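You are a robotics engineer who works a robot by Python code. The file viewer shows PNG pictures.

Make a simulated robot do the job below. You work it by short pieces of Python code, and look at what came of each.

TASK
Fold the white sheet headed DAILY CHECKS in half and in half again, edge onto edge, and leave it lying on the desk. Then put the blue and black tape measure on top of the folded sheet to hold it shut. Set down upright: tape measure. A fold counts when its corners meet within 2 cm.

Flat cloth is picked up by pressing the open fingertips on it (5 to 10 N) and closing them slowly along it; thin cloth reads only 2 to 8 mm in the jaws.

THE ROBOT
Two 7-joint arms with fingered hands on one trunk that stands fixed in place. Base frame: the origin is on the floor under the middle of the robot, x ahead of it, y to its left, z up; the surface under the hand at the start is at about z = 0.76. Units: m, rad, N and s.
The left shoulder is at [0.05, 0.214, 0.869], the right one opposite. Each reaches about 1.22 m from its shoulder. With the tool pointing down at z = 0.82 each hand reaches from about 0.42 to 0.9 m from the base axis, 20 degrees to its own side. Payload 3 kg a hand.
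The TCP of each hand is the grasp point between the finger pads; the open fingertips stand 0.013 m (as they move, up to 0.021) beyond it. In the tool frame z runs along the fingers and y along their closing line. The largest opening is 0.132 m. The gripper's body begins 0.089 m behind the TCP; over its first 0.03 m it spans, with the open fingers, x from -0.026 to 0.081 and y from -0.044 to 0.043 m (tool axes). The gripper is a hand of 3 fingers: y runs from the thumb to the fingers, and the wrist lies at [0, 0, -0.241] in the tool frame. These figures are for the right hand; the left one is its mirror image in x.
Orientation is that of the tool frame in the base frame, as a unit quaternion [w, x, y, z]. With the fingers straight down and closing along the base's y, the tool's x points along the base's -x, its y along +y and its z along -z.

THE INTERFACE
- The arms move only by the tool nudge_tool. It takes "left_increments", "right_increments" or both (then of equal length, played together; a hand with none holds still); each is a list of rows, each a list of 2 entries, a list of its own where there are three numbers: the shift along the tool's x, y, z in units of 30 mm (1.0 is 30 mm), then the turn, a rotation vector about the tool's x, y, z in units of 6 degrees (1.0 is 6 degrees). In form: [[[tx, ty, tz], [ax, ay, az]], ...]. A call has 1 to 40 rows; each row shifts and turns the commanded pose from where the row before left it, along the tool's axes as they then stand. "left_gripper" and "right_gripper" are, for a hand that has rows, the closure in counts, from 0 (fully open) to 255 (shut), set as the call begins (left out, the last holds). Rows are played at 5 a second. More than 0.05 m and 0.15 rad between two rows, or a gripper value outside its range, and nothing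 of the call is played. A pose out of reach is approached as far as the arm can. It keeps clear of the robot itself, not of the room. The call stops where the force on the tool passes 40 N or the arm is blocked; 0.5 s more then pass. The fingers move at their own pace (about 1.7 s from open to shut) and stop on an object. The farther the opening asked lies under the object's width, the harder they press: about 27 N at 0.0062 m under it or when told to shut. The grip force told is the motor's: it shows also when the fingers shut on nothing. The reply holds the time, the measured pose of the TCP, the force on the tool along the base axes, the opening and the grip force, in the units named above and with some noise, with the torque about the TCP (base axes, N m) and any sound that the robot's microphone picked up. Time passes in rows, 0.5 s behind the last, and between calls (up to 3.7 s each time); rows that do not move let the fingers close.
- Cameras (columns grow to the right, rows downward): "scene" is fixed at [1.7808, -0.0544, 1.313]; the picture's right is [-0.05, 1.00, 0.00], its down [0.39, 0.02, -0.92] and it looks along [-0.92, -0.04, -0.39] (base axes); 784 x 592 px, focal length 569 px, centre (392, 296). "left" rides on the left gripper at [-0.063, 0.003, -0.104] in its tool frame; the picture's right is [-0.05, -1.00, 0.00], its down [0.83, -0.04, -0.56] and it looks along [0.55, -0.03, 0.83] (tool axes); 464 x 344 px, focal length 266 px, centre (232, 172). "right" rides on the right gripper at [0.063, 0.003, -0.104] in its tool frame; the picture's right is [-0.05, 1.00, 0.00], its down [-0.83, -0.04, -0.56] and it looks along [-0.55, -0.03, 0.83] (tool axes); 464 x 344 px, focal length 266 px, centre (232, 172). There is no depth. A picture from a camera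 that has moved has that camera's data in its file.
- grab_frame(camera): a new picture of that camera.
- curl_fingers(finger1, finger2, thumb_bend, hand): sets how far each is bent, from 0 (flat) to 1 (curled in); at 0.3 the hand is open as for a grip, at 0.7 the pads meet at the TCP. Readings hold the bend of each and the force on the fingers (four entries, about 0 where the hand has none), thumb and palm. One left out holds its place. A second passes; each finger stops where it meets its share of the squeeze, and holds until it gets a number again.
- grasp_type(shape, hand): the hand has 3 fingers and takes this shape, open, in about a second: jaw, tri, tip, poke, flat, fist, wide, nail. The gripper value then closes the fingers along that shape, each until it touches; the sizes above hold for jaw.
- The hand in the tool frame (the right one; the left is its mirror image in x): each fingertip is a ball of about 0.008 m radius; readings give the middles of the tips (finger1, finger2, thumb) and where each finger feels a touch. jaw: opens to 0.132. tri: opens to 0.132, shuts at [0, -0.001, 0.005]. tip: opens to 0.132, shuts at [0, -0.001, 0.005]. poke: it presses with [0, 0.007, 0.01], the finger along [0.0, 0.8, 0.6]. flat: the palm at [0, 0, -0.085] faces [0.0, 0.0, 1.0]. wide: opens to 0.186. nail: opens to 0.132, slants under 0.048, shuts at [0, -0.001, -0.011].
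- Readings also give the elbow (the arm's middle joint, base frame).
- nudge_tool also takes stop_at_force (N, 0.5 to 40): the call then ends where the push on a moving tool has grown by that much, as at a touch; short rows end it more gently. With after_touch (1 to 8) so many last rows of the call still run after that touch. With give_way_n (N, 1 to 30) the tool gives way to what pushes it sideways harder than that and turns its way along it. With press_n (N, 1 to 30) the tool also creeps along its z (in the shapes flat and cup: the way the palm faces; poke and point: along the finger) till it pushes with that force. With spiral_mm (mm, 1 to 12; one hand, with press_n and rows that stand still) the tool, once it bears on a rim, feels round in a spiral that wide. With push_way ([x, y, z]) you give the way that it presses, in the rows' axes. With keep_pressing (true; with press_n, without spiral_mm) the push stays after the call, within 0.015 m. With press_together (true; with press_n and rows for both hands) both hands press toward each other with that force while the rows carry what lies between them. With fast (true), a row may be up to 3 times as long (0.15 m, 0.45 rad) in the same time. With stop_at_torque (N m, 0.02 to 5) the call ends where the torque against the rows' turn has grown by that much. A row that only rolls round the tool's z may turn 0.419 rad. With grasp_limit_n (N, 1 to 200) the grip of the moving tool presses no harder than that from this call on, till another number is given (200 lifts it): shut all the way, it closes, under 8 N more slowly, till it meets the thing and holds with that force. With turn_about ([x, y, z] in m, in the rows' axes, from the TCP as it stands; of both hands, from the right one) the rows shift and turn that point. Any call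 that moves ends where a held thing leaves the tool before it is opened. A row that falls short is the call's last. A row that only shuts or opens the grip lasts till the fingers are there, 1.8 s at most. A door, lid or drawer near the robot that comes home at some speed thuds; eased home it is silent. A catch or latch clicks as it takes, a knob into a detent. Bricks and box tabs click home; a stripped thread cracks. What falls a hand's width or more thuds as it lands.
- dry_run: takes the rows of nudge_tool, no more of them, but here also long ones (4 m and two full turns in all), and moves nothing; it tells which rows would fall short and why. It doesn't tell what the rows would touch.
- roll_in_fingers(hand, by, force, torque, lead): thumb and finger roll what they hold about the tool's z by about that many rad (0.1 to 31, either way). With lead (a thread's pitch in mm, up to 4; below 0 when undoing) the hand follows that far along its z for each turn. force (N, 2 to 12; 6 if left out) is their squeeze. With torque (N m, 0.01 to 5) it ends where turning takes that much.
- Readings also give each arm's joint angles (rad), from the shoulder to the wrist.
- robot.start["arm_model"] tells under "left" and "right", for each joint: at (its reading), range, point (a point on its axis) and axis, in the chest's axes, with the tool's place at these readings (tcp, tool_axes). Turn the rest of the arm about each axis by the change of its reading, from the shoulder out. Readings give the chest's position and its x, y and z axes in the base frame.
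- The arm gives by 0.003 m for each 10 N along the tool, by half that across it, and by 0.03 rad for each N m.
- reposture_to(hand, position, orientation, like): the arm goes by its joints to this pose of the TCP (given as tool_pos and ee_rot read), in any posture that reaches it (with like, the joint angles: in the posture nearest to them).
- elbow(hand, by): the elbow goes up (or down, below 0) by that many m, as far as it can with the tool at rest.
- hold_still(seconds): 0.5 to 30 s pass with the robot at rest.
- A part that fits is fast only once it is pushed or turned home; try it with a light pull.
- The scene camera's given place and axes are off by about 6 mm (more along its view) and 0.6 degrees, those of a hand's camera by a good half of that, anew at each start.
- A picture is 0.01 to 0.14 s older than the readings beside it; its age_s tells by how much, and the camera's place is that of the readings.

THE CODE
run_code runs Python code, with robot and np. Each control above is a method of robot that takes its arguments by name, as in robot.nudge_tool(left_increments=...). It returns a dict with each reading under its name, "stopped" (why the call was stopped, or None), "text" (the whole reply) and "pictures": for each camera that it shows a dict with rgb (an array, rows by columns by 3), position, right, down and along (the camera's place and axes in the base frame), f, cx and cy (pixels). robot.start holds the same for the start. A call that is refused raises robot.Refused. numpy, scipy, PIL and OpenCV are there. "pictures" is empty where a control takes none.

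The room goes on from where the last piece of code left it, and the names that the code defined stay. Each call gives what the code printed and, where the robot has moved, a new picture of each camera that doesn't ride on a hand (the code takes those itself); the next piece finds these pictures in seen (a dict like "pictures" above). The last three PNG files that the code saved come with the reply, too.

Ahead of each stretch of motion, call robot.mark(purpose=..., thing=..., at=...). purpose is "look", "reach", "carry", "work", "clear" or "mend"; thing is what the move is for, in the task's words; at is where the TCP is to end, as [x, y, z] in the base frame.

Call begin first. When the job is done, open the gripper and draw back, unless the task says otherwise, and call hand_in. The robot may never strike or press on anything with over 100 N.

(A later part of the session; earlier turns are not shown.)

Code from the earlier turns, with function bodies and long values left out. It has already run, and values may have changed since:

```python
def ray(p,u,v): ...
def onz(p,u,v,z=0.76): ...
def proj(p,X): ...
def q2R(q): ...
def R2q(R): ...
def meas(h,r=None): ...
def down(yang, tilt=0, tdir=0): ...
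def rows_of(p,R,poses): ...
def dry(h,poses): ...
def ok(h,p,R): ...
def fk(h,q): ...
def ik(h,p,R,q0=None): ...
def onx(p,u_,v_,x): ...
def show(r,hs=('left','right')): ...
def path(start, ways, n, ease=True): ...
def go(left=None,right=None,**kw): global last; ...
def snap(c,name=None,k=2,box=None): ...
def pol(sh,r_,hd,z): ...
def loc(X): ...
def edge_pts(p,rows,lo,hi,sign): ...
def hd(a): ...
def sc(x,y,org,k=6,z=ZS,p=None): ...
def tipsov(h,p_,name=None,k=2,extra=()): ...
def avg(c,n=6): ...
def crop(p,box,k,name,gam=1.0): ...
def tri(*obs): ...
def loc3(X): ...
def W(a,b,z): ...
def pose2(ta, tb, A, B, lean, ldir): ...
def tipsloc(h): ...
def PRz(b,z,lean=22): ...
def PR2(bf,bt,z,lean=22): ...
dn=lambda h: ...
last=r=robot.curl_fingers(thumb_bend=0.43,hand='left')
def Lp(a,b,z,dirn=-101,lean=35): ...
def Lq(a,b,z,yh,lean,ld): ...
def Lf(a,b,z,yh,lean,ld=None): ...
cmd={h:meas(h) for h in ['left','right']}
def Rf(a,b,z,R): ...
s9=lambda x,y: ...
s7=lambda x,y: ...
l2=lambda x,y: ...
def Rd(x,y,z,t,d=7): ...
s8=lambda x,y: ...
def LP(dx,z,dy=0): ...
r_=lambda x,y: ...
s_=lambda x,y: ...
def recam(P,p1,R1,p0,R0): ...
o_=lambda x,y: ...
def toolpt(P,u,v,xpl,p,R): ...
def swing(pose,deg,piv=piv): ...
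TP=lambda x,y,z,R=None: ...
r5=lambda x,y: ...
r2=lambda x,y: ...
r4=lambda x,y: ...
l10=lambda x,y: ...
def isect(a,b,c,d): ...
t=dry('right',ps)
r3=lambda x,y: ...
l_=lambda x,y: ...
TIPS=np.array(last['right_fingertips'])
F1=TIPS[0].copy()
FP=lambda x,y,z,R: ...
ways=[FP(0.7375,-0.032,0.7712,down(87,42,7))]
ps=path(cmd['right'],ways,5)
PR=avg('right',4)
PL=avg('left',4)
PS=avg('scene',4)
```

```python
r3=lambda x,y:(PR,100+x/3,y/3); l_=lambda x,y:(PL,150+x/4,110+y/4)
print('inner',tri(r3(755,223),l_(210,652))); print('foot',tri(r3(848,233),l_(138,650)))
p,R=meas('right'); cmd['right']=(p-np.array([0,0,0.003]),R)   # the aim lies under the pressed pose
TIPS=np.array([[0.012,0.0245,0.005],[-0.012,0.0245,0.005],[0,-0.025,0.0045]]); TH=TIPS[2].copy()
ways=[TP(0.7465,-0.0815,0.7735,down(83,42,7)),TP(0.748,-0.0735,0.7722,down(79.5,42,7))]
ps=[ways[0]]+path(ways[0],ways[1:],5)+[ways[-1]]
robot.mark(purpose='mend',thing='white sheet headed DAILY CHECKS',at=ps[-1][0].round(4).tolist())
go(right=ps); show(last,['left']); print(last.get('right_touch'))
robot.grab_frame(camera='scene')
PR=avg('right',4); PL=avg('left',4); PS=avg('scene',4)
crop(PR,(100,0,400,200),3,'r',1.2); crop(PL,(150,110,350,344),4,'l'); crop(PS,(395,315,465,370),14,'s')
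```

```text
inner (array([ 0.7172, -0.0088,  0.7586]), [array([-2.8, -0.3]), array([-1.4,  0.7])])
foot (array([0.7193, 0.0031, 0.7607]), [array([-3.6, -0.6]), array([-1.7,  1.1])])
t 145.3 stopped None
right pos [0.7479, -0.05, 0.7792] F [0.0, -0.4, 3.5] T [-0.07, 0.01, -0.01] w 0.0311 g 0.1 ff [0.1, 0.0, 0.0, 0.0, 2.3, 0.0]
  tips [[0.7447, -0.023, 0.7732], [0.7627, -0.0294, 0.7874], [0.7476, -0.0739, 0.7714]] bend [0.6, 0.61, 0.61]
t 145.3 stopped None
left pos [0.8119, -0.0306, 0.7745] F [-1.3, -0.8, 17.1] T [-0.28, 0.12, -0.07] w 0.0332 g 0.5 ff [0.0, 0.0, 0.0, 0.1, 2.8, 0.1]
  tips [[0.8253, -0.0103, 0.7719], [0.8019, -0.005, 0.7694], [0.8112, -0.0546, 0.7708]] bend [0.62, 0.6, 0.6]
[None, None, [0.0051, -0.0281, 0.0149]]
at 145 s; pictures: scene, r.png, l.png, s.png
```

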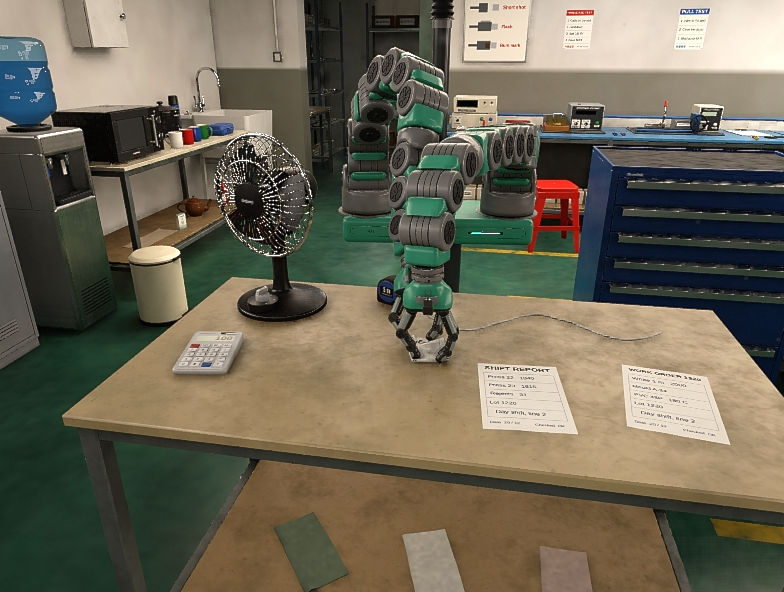

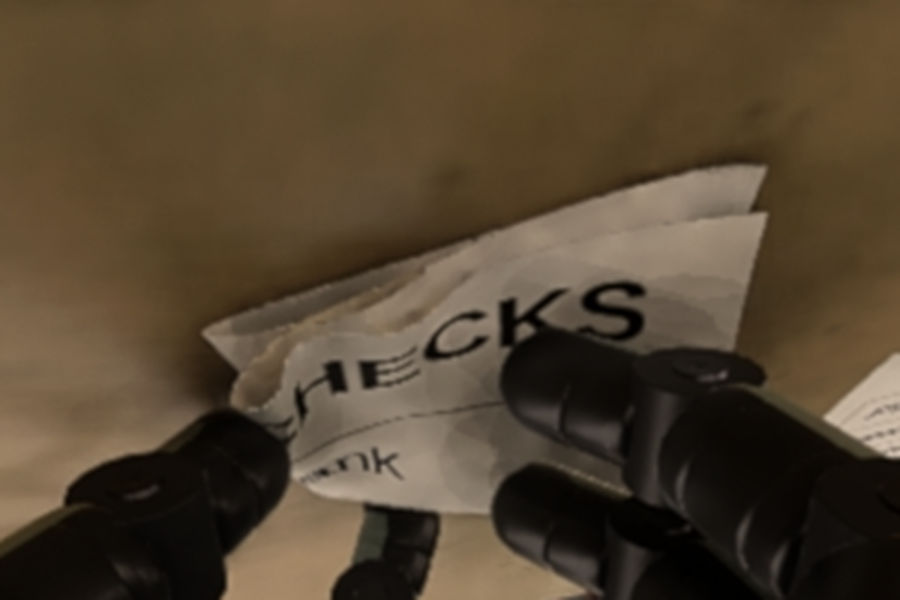

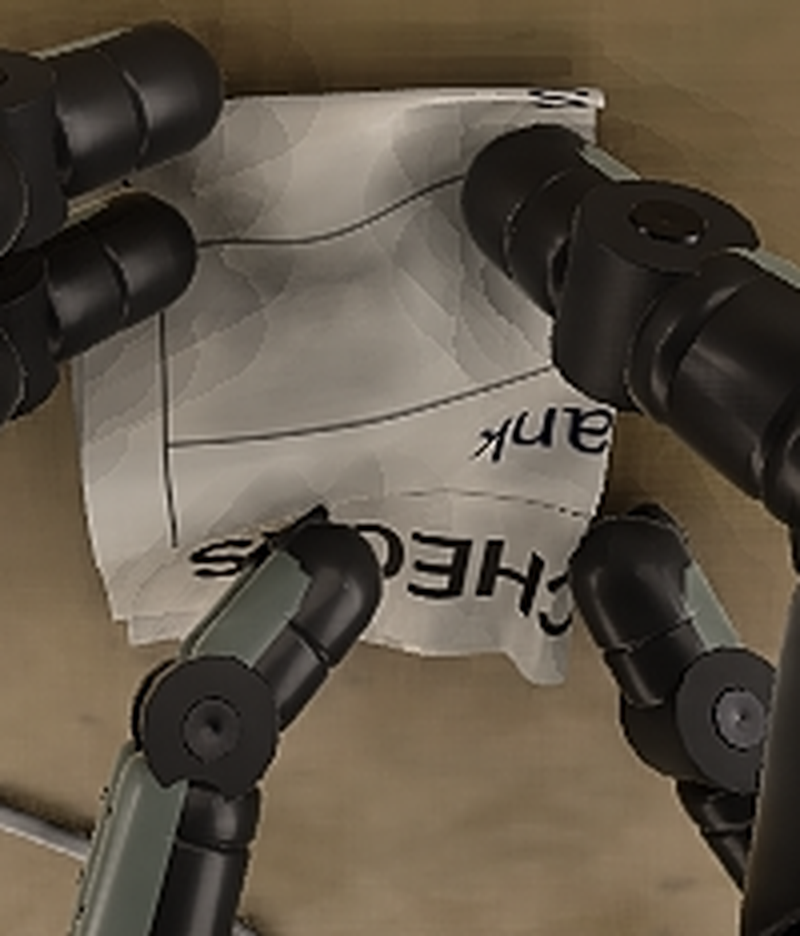

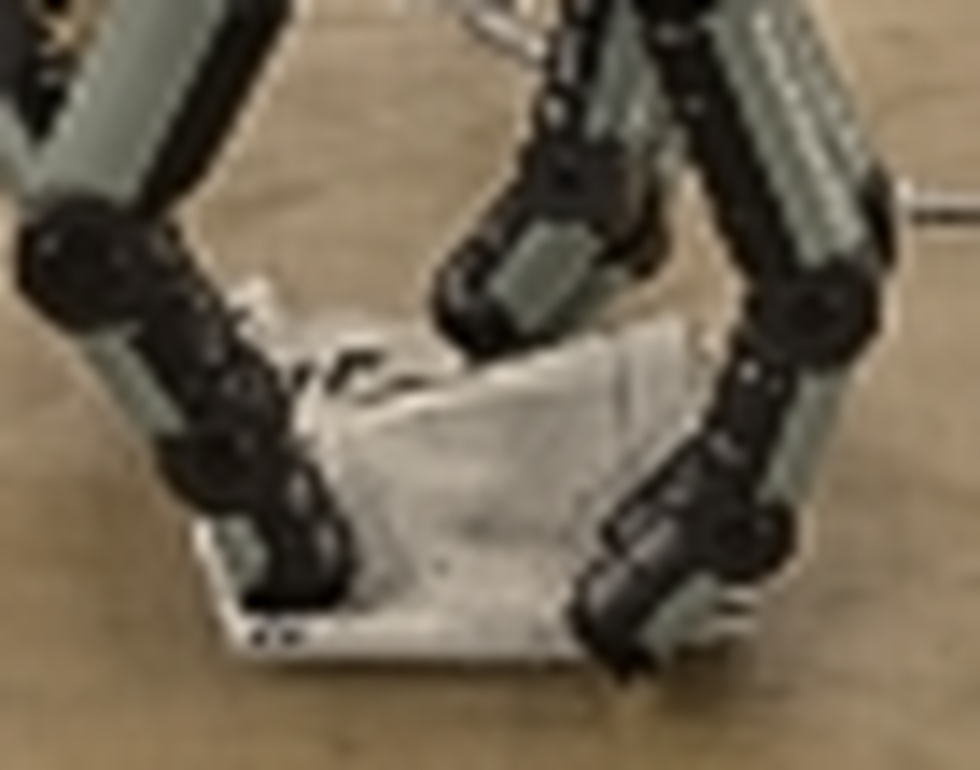

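```python
r3=lambda x,y:(PR,100+x/3,y/3); l_=lambda x,y:(PL,150+x/4,110+y/4)
print('outer',tri(r3(768,212),l_(113,621))); print('foot',tri(r3(767,166),l_(130,645)))
p,R=meas('right'); cmd['right']=(p-np.array([0,0,0.0008]),R)
TIPS=np.array(last['right_fingertips']); F1=TIPS[0].copy()
ways=[FP(0.7432,-0.0228,0.7700,down(86,42,7))]
print((ways[0][0]+TIPS@ways[0][1].T).round(4).tolist())
ps=path(cmd['right'],ways,4)+[ways[0]]*4
robot.mark(purpose='work',thing='white sheet headed DAILY CHECKS',at=ps[-1][0].round(4).tolist())
go(right=ps,press_n=14,push_way=dn('right'),keep_pressing=True); show(last,['left']); print(last.get('right_touch'),last['right_mean force'])
robot.grab_frame(camera='scene')
PR=avg('right',4); PL=avg('left',4); PS=avg('scene',4)
crop(PR,(100,0,400,200),3,'r',1.2); crop(PL,(150,110,350,344),4,'l'); crop(PS,(395,315,465,370),14,'s')
```

```text
outer (array([0.7279, 0.0067, 0.7626]), [array([-5.3, -0.2]), array([-2.7,  1.4])])
foot (array([0.7204, 0.005 , 0.7608]), [array([-5.5, -0.1]), array([-2.6,  1.3])])
[[0.7432, -0.0228, 0.77], [0.7615, -0.0268, 0.7847], [0.7503, -0.0733, 0.7717]]
t 147.3 stopped None
right pos [0.7495, -0.0481, 0.7774] F [-0.4, -0.7, 14.6] T [0.15, 0.02, -0.03] w 0.0304 g 0.1 ff [9.2, 0.0, 0.0, 0.0, 4.0, 0.0]
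  tips [[0.7447, -0.0229, 0.7693], [0.7625, -0.026, 0.7846], [0.7512, -0.0714, 0.7714]] bend [0.61, 0.61, 0.61]
t 147.3 stopped None
left pos [0.8119, -0.0306, 0.7745] F [-2.1, -0.4, 17.6] T [-0.29, 0.06, -0.02] w 0.0333 g 0.8 ff [0.0, 0.0, 0.1, 0.1, 3.0, 0.0]
  tips [[0.8253, -0.0103, 0.7719], [0.8019, -0.005, 0.7694], [0.8112, -0.0546, 0.7708]] bend [0.62, 0.6, 0.6]
[[0.0159, 0.0222, 0.0144], None, [0.005, -0.0269, 0.0145]] [-0.76, -0.4, 14.16]
at 147 s; pictures: scene, r.png, l.png, s.png
```

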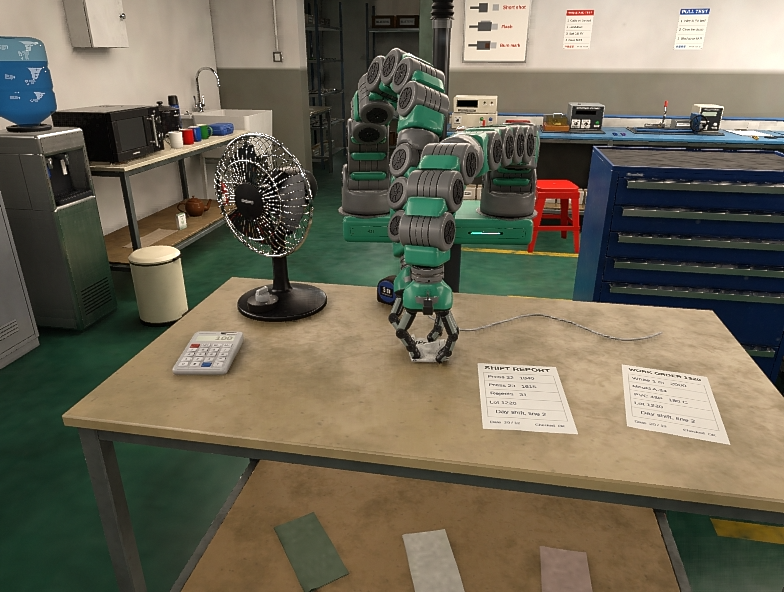

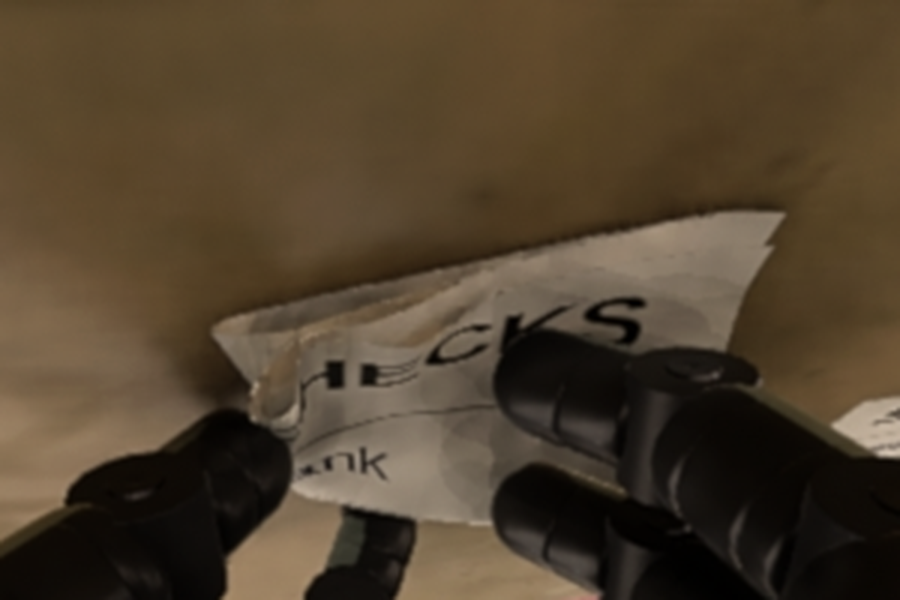

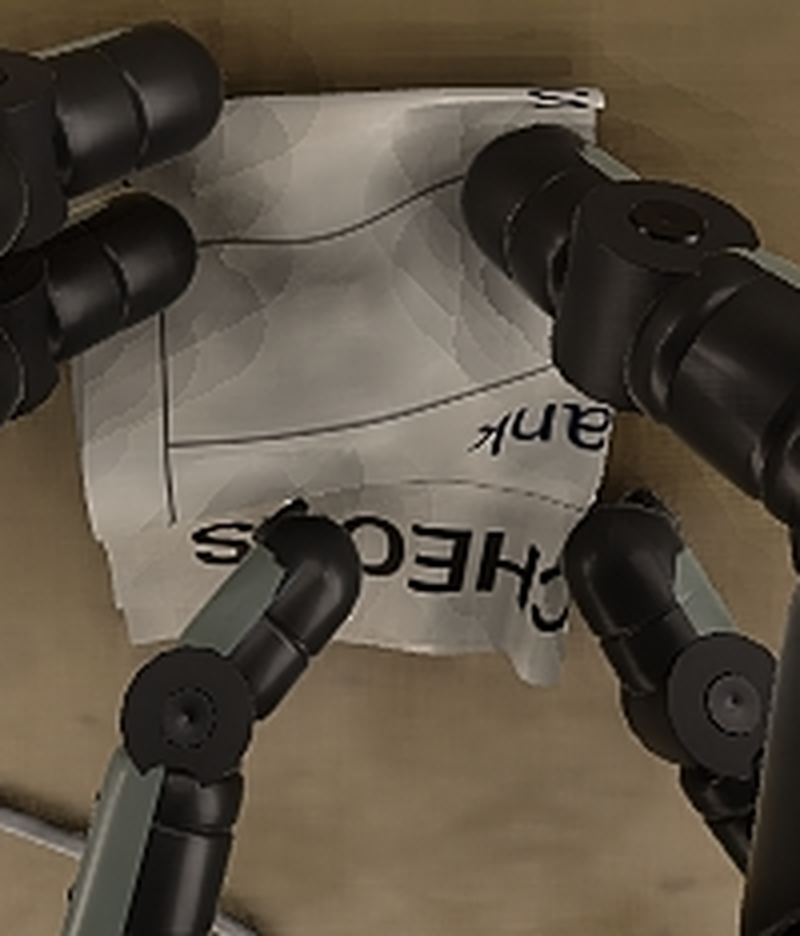

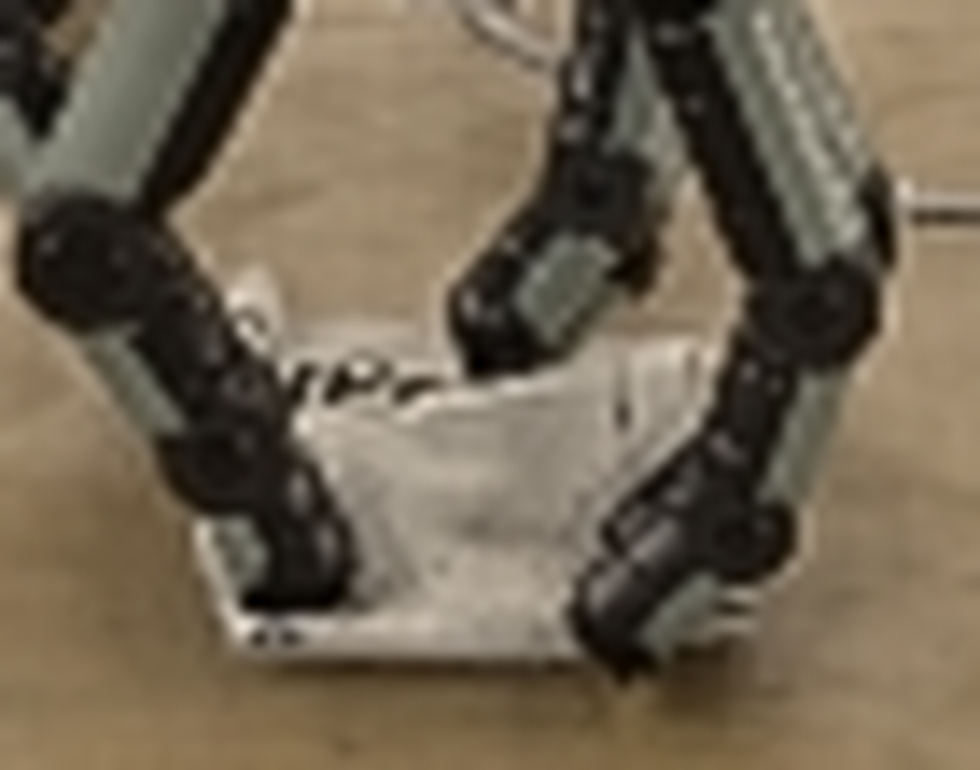

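```python
LT=np.array([[-0.012,0.0255,0.005],[0.0125,0.0255,0.005],[0,-0.025,0.004]])
def LPose(f2,th,lean): return pose2(LT[1],LT[2],np.array(f2),np.array(th),lean,-10)
try:
    for a in (([0.778,-0.002,0.80],[0.789,-0.053,0.801],1),([0.774,-0.003,0.7705],[0.786,-0.054,0.7715],1),([0.820,-0.001,0.7705],[0.815,-0.053,0.7715],11)):
        P=LPose(*a); print(P[0].round(4),P[1].round(2).tolist(),(P[0]+LT@P[1].T).round(4).tolist())
except Exception as e: print(e)
```

```text
[ 0.7897 -0.028   0.8051] [[-1.0, 0.03, 0.02], [0.03, 1.0, 0.0], [-0.02, 0.0, -1.0]] [[0.8025, -0.0028, 0.8004], [0.778, -0.0021, 0.8], [0.789, -0.0529, 0.801]]
[ 0.7862 -0.0288  0.7756] [[-1.0, 0.01, 0.02], [0.01, 1.0, 0.0], [-0.02, 0.0, -1.0]] [[0.7985, -0.0035, 0.7709], [0.774, -0.0032, 0.7705], [0.786, -0.0538, 0.7715]]
[ 0.8224 -0.0292  0.7766] [[-0.93, 0.32, 0.19], [0.33, 0.94, -0.02], [-0.18, 0.05, -0.98]] [[0.8427, -0.0091, 0.775], [0.82, -0.0011, 0.7705], [0.815, -0.0529, 0.7715]]
at 147 s; pictures: none, as the robot has not moved
```

```python
p,R=meas('left'); cmd['left']=(p-np.array([0,0,0.004]),R)
H=LPose([0.777,-0.001,0.799],[0.789,-0.052,0.800],0)
ways=[(p+np.array([-0.001,0,0.016]),R),H]
ps=path(cmd['left'],ways,8)
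t=dry('left',ps); print(t[:500])
if 'short' not in t:
    robot.mark(purpose='work',thing='white sheet headed DAILY CHECKS',at=ps[-1][0].round(4).tolist())
    go(left=ps); show(last,['right'])
    robot.grab_frame(camera='scene')
    PR=avg('right',4); PL=avg('left',4); PS=avg('scene',4)
    crop(PR,(100,0,400,200),3,'r',1.2); crop(PL,(130,40,350,300),4,'l'); crop(PS,(395,315,465,370),14,'s')
```

```text
every row is in reach
left fingertips at the last pose, as now bent (base frame): [[0.8, -0.005, 0.791], [0.776, 0.0, 0.791], [0.787, -0.049, 0.793]]
t 148.6 stopped stopped in row 5 (left hand): the held thing left the tool; the commanded pose is now the measured one
left pos [0.808, -0.0277, 0.7821] F [0.4, 0.2, -0.2] T [0.0, -0.04, -0.02] w 0.0341 g 0.0 ff [0.1, 0.1, 0.0, 0.0, 0.0, 0.0]
  tips [[0.8219, -0.0038, 0.7791], [0.798, -0.0021, 0.7772], [0.8071, -0.0534, 0.777]] bend [0.6, 0.6, 0.6]
t 148.6 stopped stopped in row 5 (left hand): the held thing left the tool; the commanded pose is now the measured one
right pos [0.7496, -0.0481, 0.7774] F [-0.9, -0.9, 14.2] T [0.17, 0.0, 0.01] w 0.0313 g 0.1 ff [10.8, 0.0, 0.1, 0.0, 3.5, 0.0]
  tips [[0.7447, -0.0229, 0.7693], [0.7626, -0.026, 0.7846], [0.752, -0.0728, 0.7714]] bend [0.61, 0.61, 0.6]
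at 149 s; pictures: scene, r.png, l.png, s.png
```

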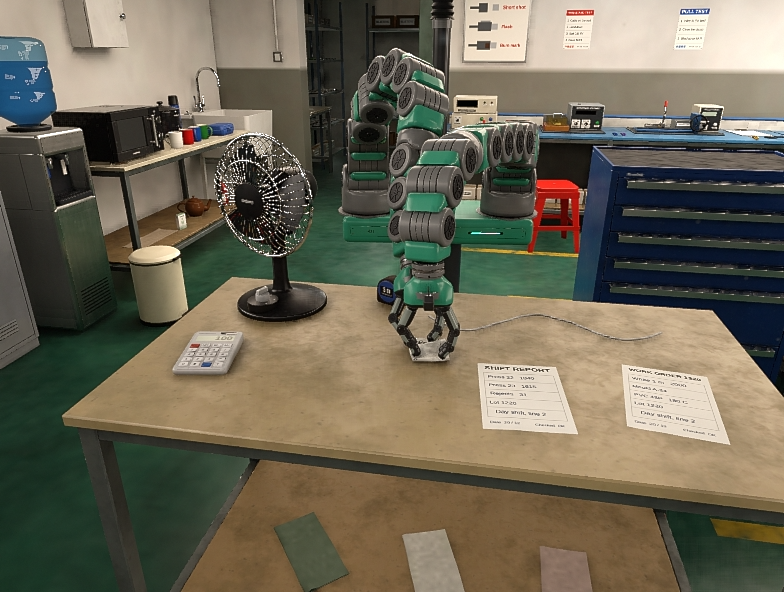

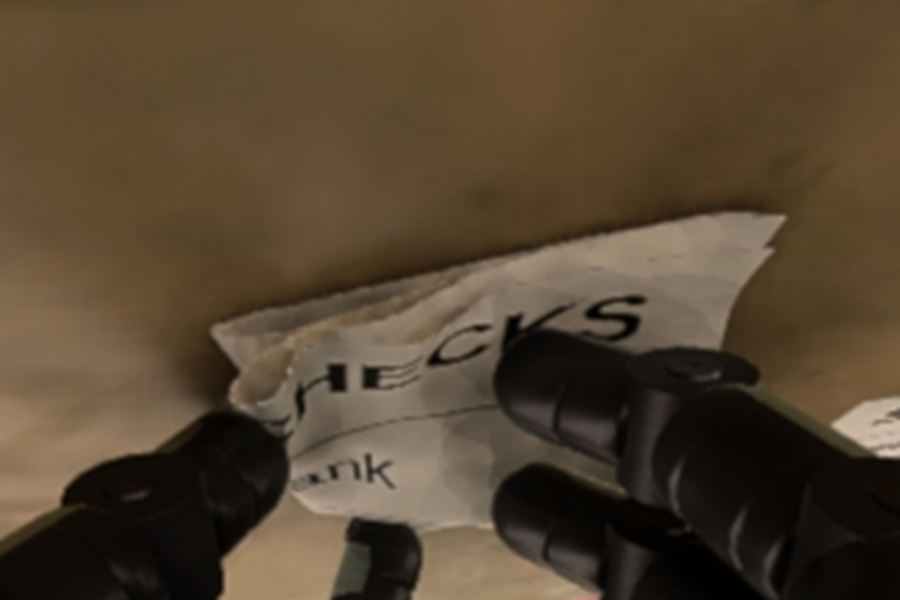

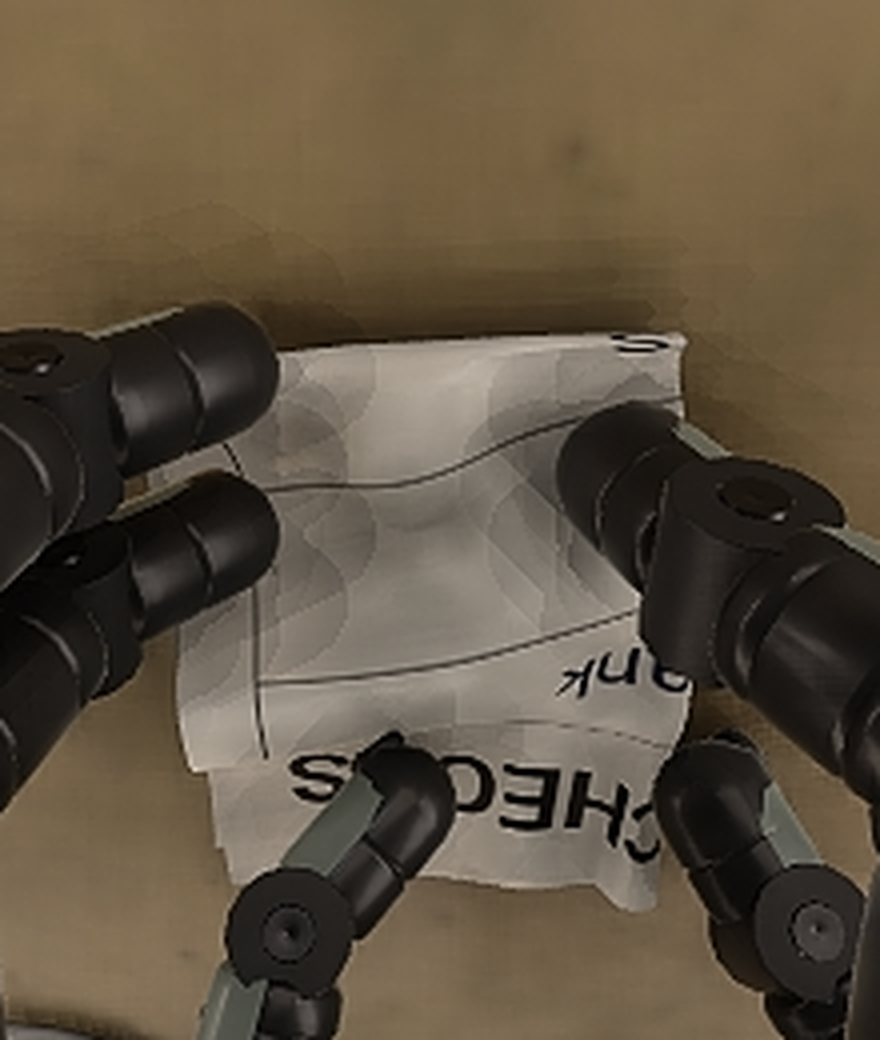

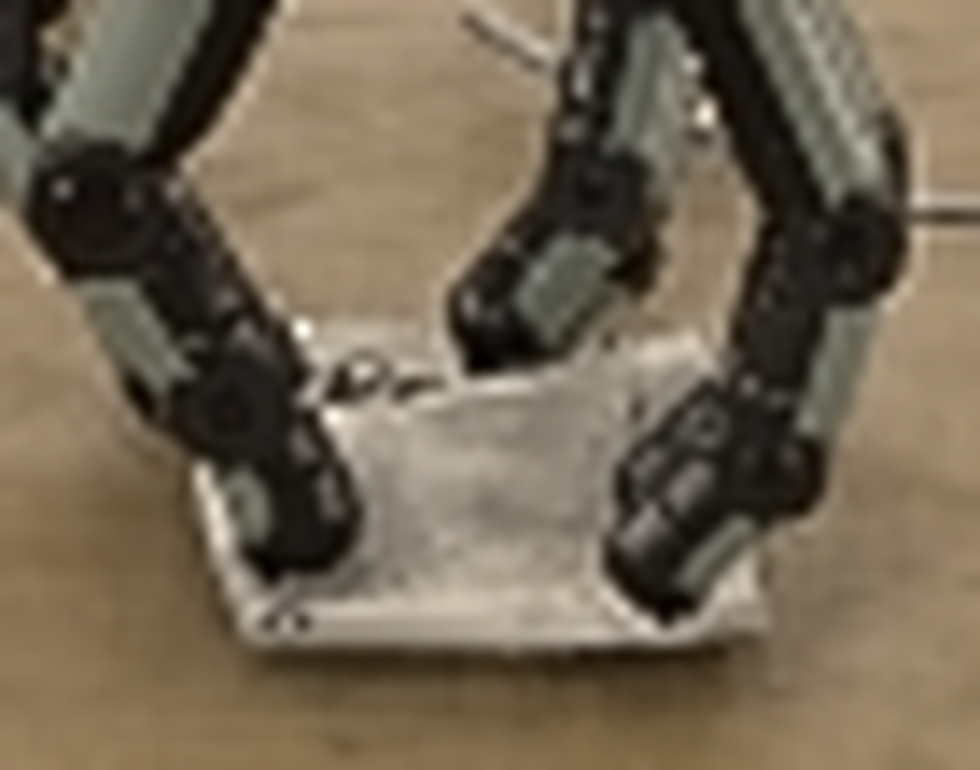

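```python
cmd['left']=meas('left'); p,R=cmd['left']
H=LPose([0.777,-0.001,0.797],[0.789,-0.052,0.798],0)
ways=[(p+np.array([-0.004,0,0.012]),R),H]
ps=path(cmd['left'],ways,6)
t=dry('left',ps); print(t[:500])
if 'short' not in t:
    go(left=ps); show(last,['right'])
    robot.grab_frame(camera='scene')
    PR=avg('right',4); PL=avg('left',4); PS=avg('scene',4)
    crop(PR,(100,0,400,260),3,'r',1.2); crop(PL,(130,20,350,280),4,'l'); crop(PS,(395,315,465,370),14,'s')
```

```text
every row is in reach
left fingertips at the last pose, as now bent (base frame): [[0.802, -0.003, 0.797], [0.778, -0.002, 0.797], [0.79, -0.053, 0.798]]
t 150.0 stopped None
left pos [0.7904, -0.0292, 0.8024] F [-0.4, -0.2, -1.0] T [-0.03, 0.01, -0.06] w 0.0341 g 0.0 ff [0.0, 0.1, 0.0, 0.0, 0.0, 0.0]
  tips [[0.8029, -0.0049, 0.7973], [0.7788, -0.0042, 0.7973], [0.7902, -0.0551, 0.7984]] bend [0.6, 0.6, 0.6]
t 150.0 stopped None
right pos [0.7495, -0.0482, 0.7775] F [-0.6, -0.7, 15.5] T [0.2, 0.05, 0.04] w 0.0307 g 0.0 ff [11.4, 0.0, 0.1, 0.1, 3.1, 0.0]
  tips [[0.7446, -0.023, 0.7694], [0.7625, -0.0261, 0.7847], [0.7519, -0.0729, 0.7715]] bend [0.61, 0.61, 0.6]
at 150 s; pictures: scene, r.png, l.png, s.png
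```

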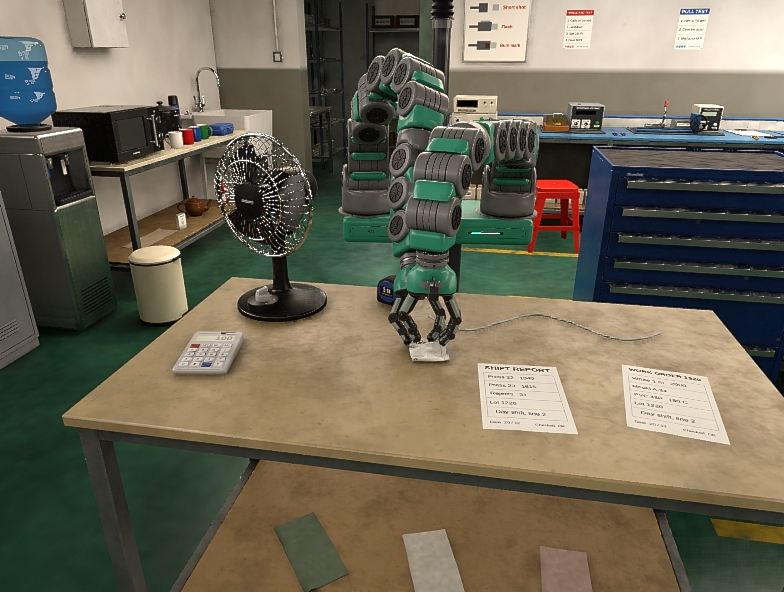

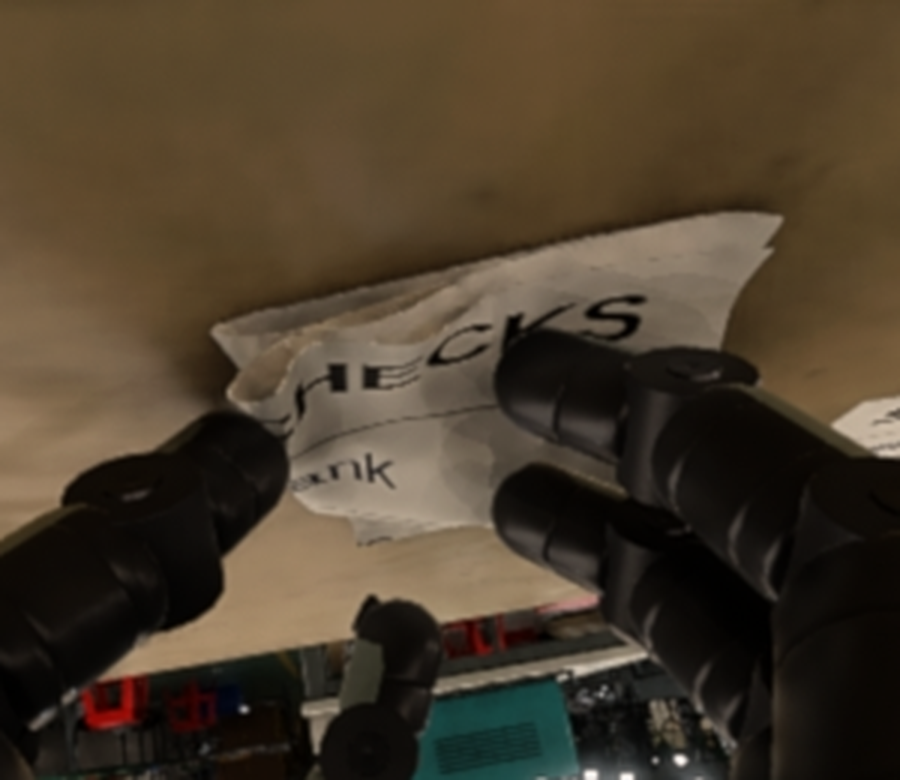

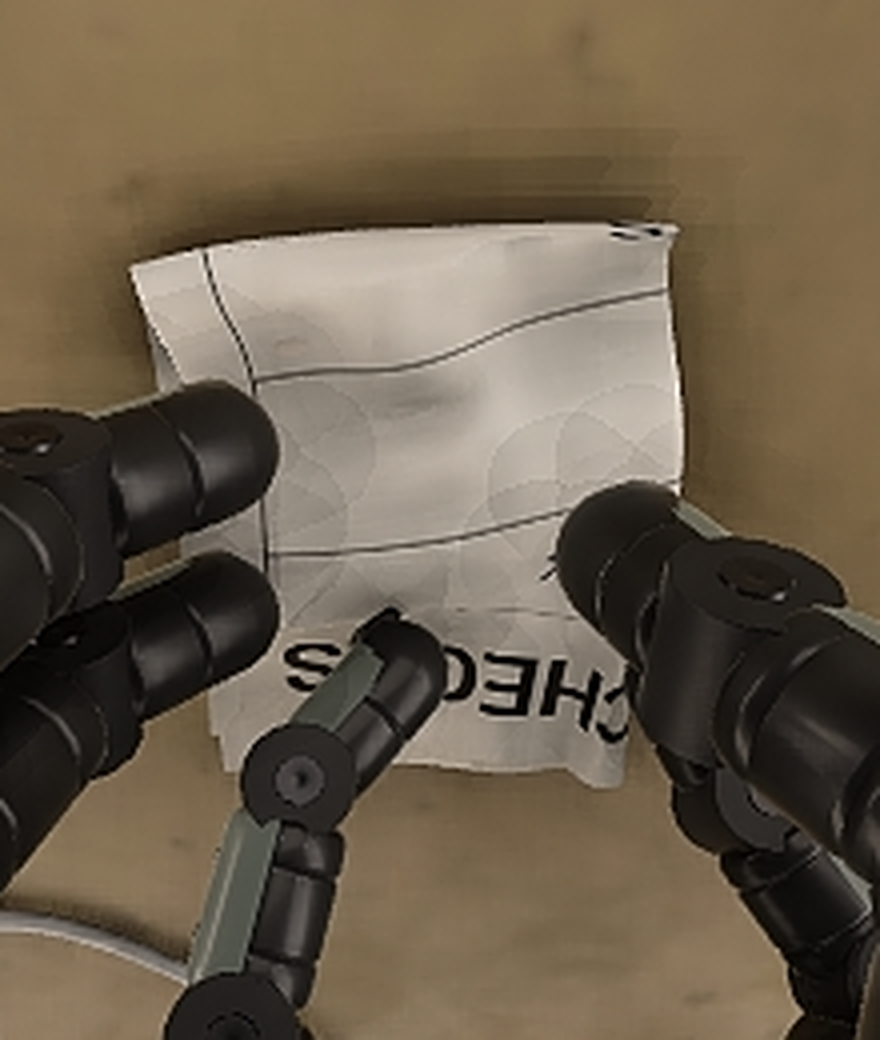

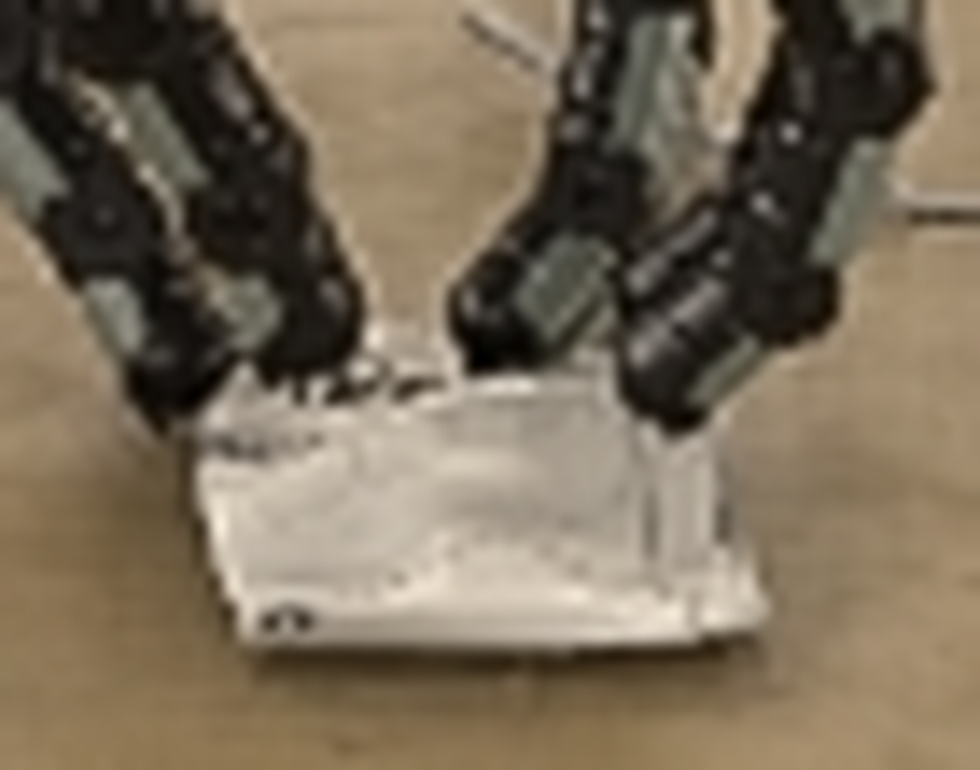

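```python
r=robot.curl_fingers(finger1=0.9,hand='left'); last=r; show(r); print(r['left_fingertips'])
PL=avg('left',2); crop(PL,(0,0,464,344),2,'l'); PS=avg('scene',3); crop(PS,(385,285,475,370),10,'s')
```

```text
t 151.3 stopped None
left pos [0.7902, -0.0266, 0.8032] F [-0.4, 0.0, -0.6] T [0.02, 0.0, -0.01] w 0.0116 g 0.1 ff [0.0, 0.0, 0.1, 0.0, 0.1, 0.0]
  tips [[0.8016, -0.0322, 0.811], [0.7787, -0.0016, 0.7981], [0.79, -0.0525, 0.7992]] bend [0.79, 0.6, 0.6]
right pos [0.7498, -0.0486, 0.7772] F [-1.0, -1.1, 12.9] T [0.13, 0.1, -0.02] w 0.0319 g 0.1 ff [8.7, 0.0, 0.0, 0.0, 3.5, 0.1]
  tips [[0.7456, -0.0235, 0.769], [0.7628, -0.0265, 0.7844], [0.7521, -0.0733, 0.7713]] bend [0.6, 0.61, 0.6]
[[-0.0115, -0.0054, -0.0077], [0.0119, 0.0248, 0.0051], [-0.0001, -0.0259, 0.0039]]
at 151 s; pictures: scene, l.png, s.png
```

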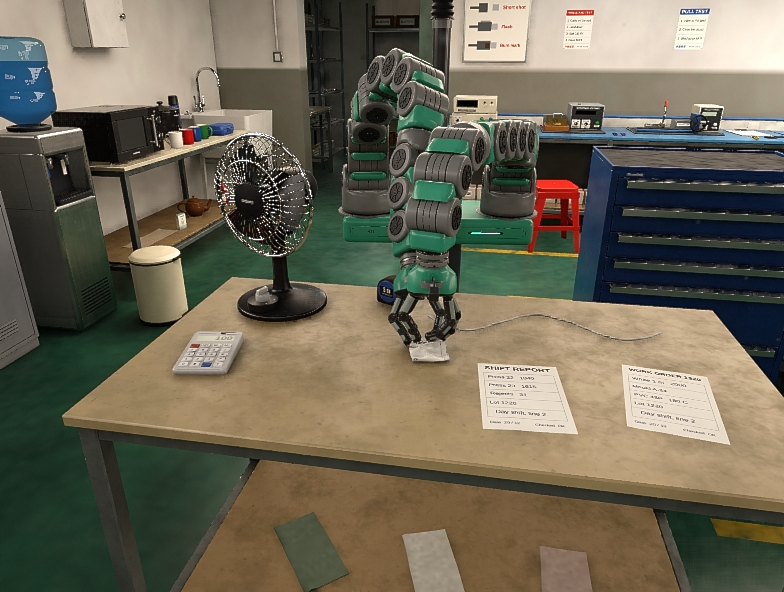

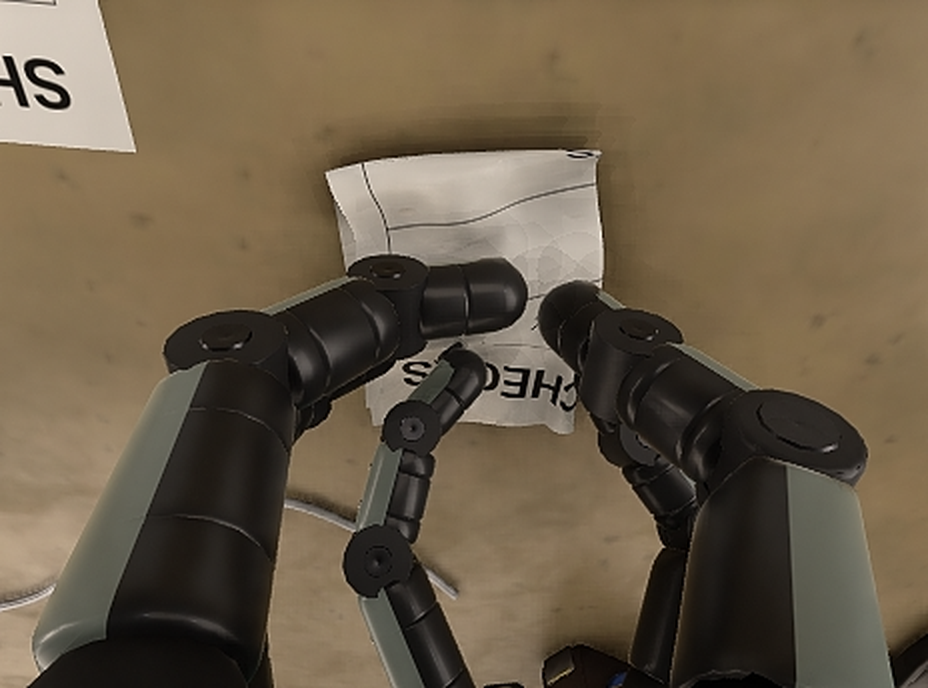

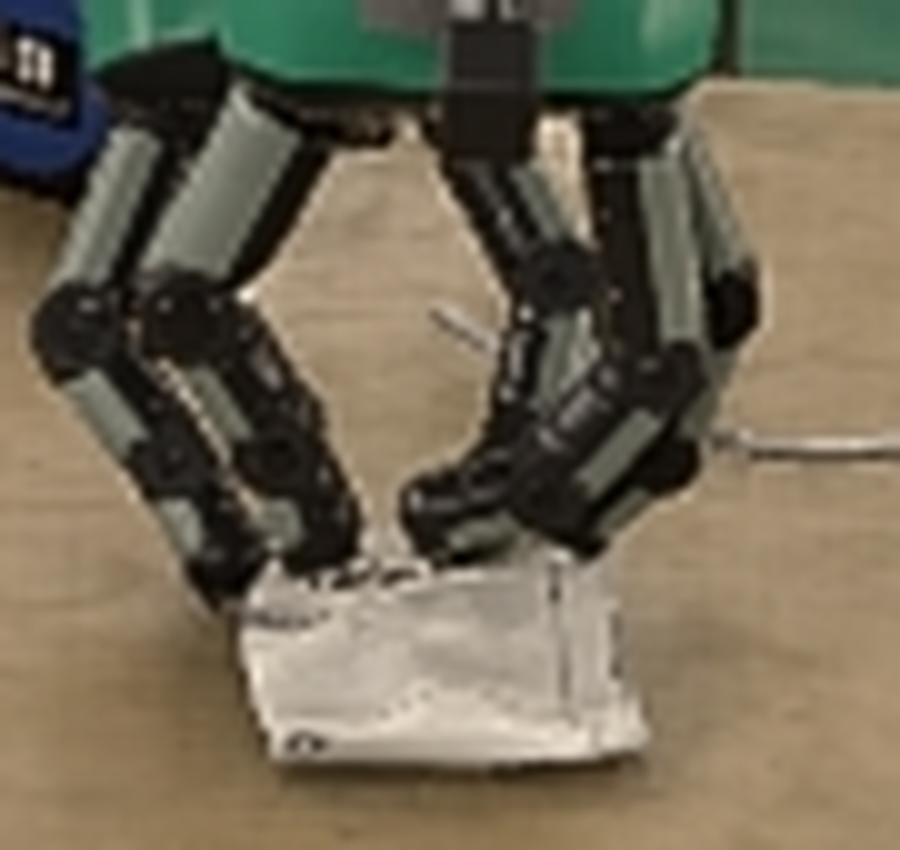

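```python
LT=np.array(last['left_fingertips'])
A0=LPose([0.766,-0.001,0.790],[0.787,-0.048,0.792],-1)
A1=LPose([0.769,-0.001,0.7725],[0.788,-0.048,0.7735],-1)
A2=LPose([0.795,-0.0005,0.7725],[0.802,-0.051,0.7735],5)
A3=LPose([0.817,0.0,0.7725],[0.814,-0.052,0.7735],10.5)
ps1=path(cmd['left'],[A0,A1],7); ps2=[A1]*2+path(A1,[A2,A3],13)+[A3]*2
t=dry('left',ps1+ps2); print(t[:600])
if 'short' not in t:
    robot.mark(purpose='work',thing='white sheet headed DAILY CHECKS',at=A3[0].round(4).tolist())
    go(left=ps1); show(last,['right'])
    if not last['stopped']:
        go(left=ps2,press_n=6,push_way=dn('left'),keep_pressing=True); show(last,['right']); print(last['left_touch'])
    robot.grab_frame(camera='scene')
    PR=avg('right',4); PL=avg('left',4); PS=avg('scene',4)
    crop(PR,(100,0,400,260),3,'r',1.2); crop(PL,(130,90,350,344),4,'l'); crop(PS,(395,315,465,370),14,'s')
```

```text
every row is in reach
left fingertips at the last pose, as now bent (base frame): [[0.829, -0.036, 0.787], [0.816, 0.0, 0.772], [0.814, -0.053, 0.772]]
t 153.2 stopped None
left pos [0.7849, -0.0236, 0.7786] F [-1.5, -0.1, 1.9] T [-0.03, 0.0, 0.0] w 0.017 g 0.0 ff [0.0, 0.1, 0.1, 0.0, 0.0, 0.0]
  tips [[0.7997, -0.0398, 0.8036], [0.7692, -0.0009, 0.7737], [0.7889, -0.0492, 0.7748]] bend [0.9, 0.6, 0.39]
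t 153.2 stopped None
right pos [0.7496, -0.0485, 0.7773] F [-0.1, -1.0, 13.7] T [0.16, -0.03, 0.04] w 0.0314 g 0.0 ff [9.9, 0.0, 0.1, 0.1, 3.6, 0.0]
  tips [[0.7454, -0.0234, 0.7691], [0.7626, -0.0264, 0.7845], [0.7519, -0.0732, 0.7714]] bend [0.6, 0.61, 0.6]
t 157.0 stopped None
left pos [0.821, -0.0286, 0.7751] F [-0.4, -0.4, 5.9] T [-0.04, 0.04, -0.01] w 0.017 g 0.2 ff [0.0, 0.0, 0.0, 0.0, 0.2, 0.1]
  tips [[0.8224, -0.0492, 0.8012], [0.8173, -0.0026, 0.7689], [0.8155, -0.0525, 0.7702]] bend [0.9, 0.6, 0.39]
t 157.0 stopped None
right pos [0.7495, -0.0486, 0.7773] F [0.3, -1.3, 13.7] T [0.3, 0.02, 0.0] w 0.0323 g 0.0 ff [13.5, 0.0, 0.0, 0.0, 0.0, 0.1]
  tips [[0.7453, -0.0235, 0.7692], [0.7626, -0.0265, 0.7845], [0.7518, -0.0733, 0.7713]] bend [0.6, 0.61, 0.6]
Traceback (most recent call last):
  File "code88", line 12, in <module>
    go(left=ps2,press_n=6,push_way=dn('left'),keep_pressing=True); show(last,['right']); print(last['left_touch'])
                                                                                               ~~~~^^^^^^^^^^^^^^
KeyError: 'left_touch'
at 157 s; pictures: scene
```

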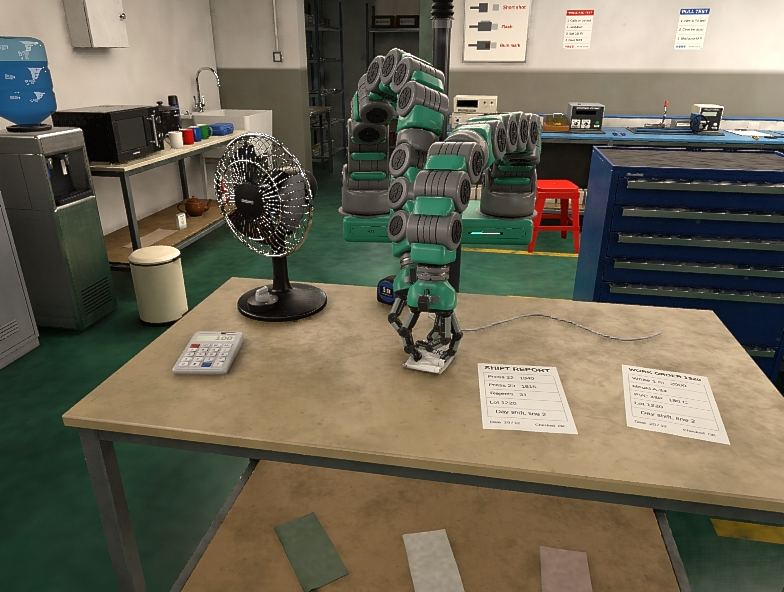

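```python
robot.grab_frame(camera='scene')
PR=avg('right',4); PL=avg('left',4); PS=avg('scene',6)
crop(PR,(100,0,400,260),3,'r',1.2); crop(PL,(0,0,464,344),2,'l'); crop(PS,(390,320,470,385),12,'s')
```

```text
at 157 s; pictures: r.png, l.png, s.png
```

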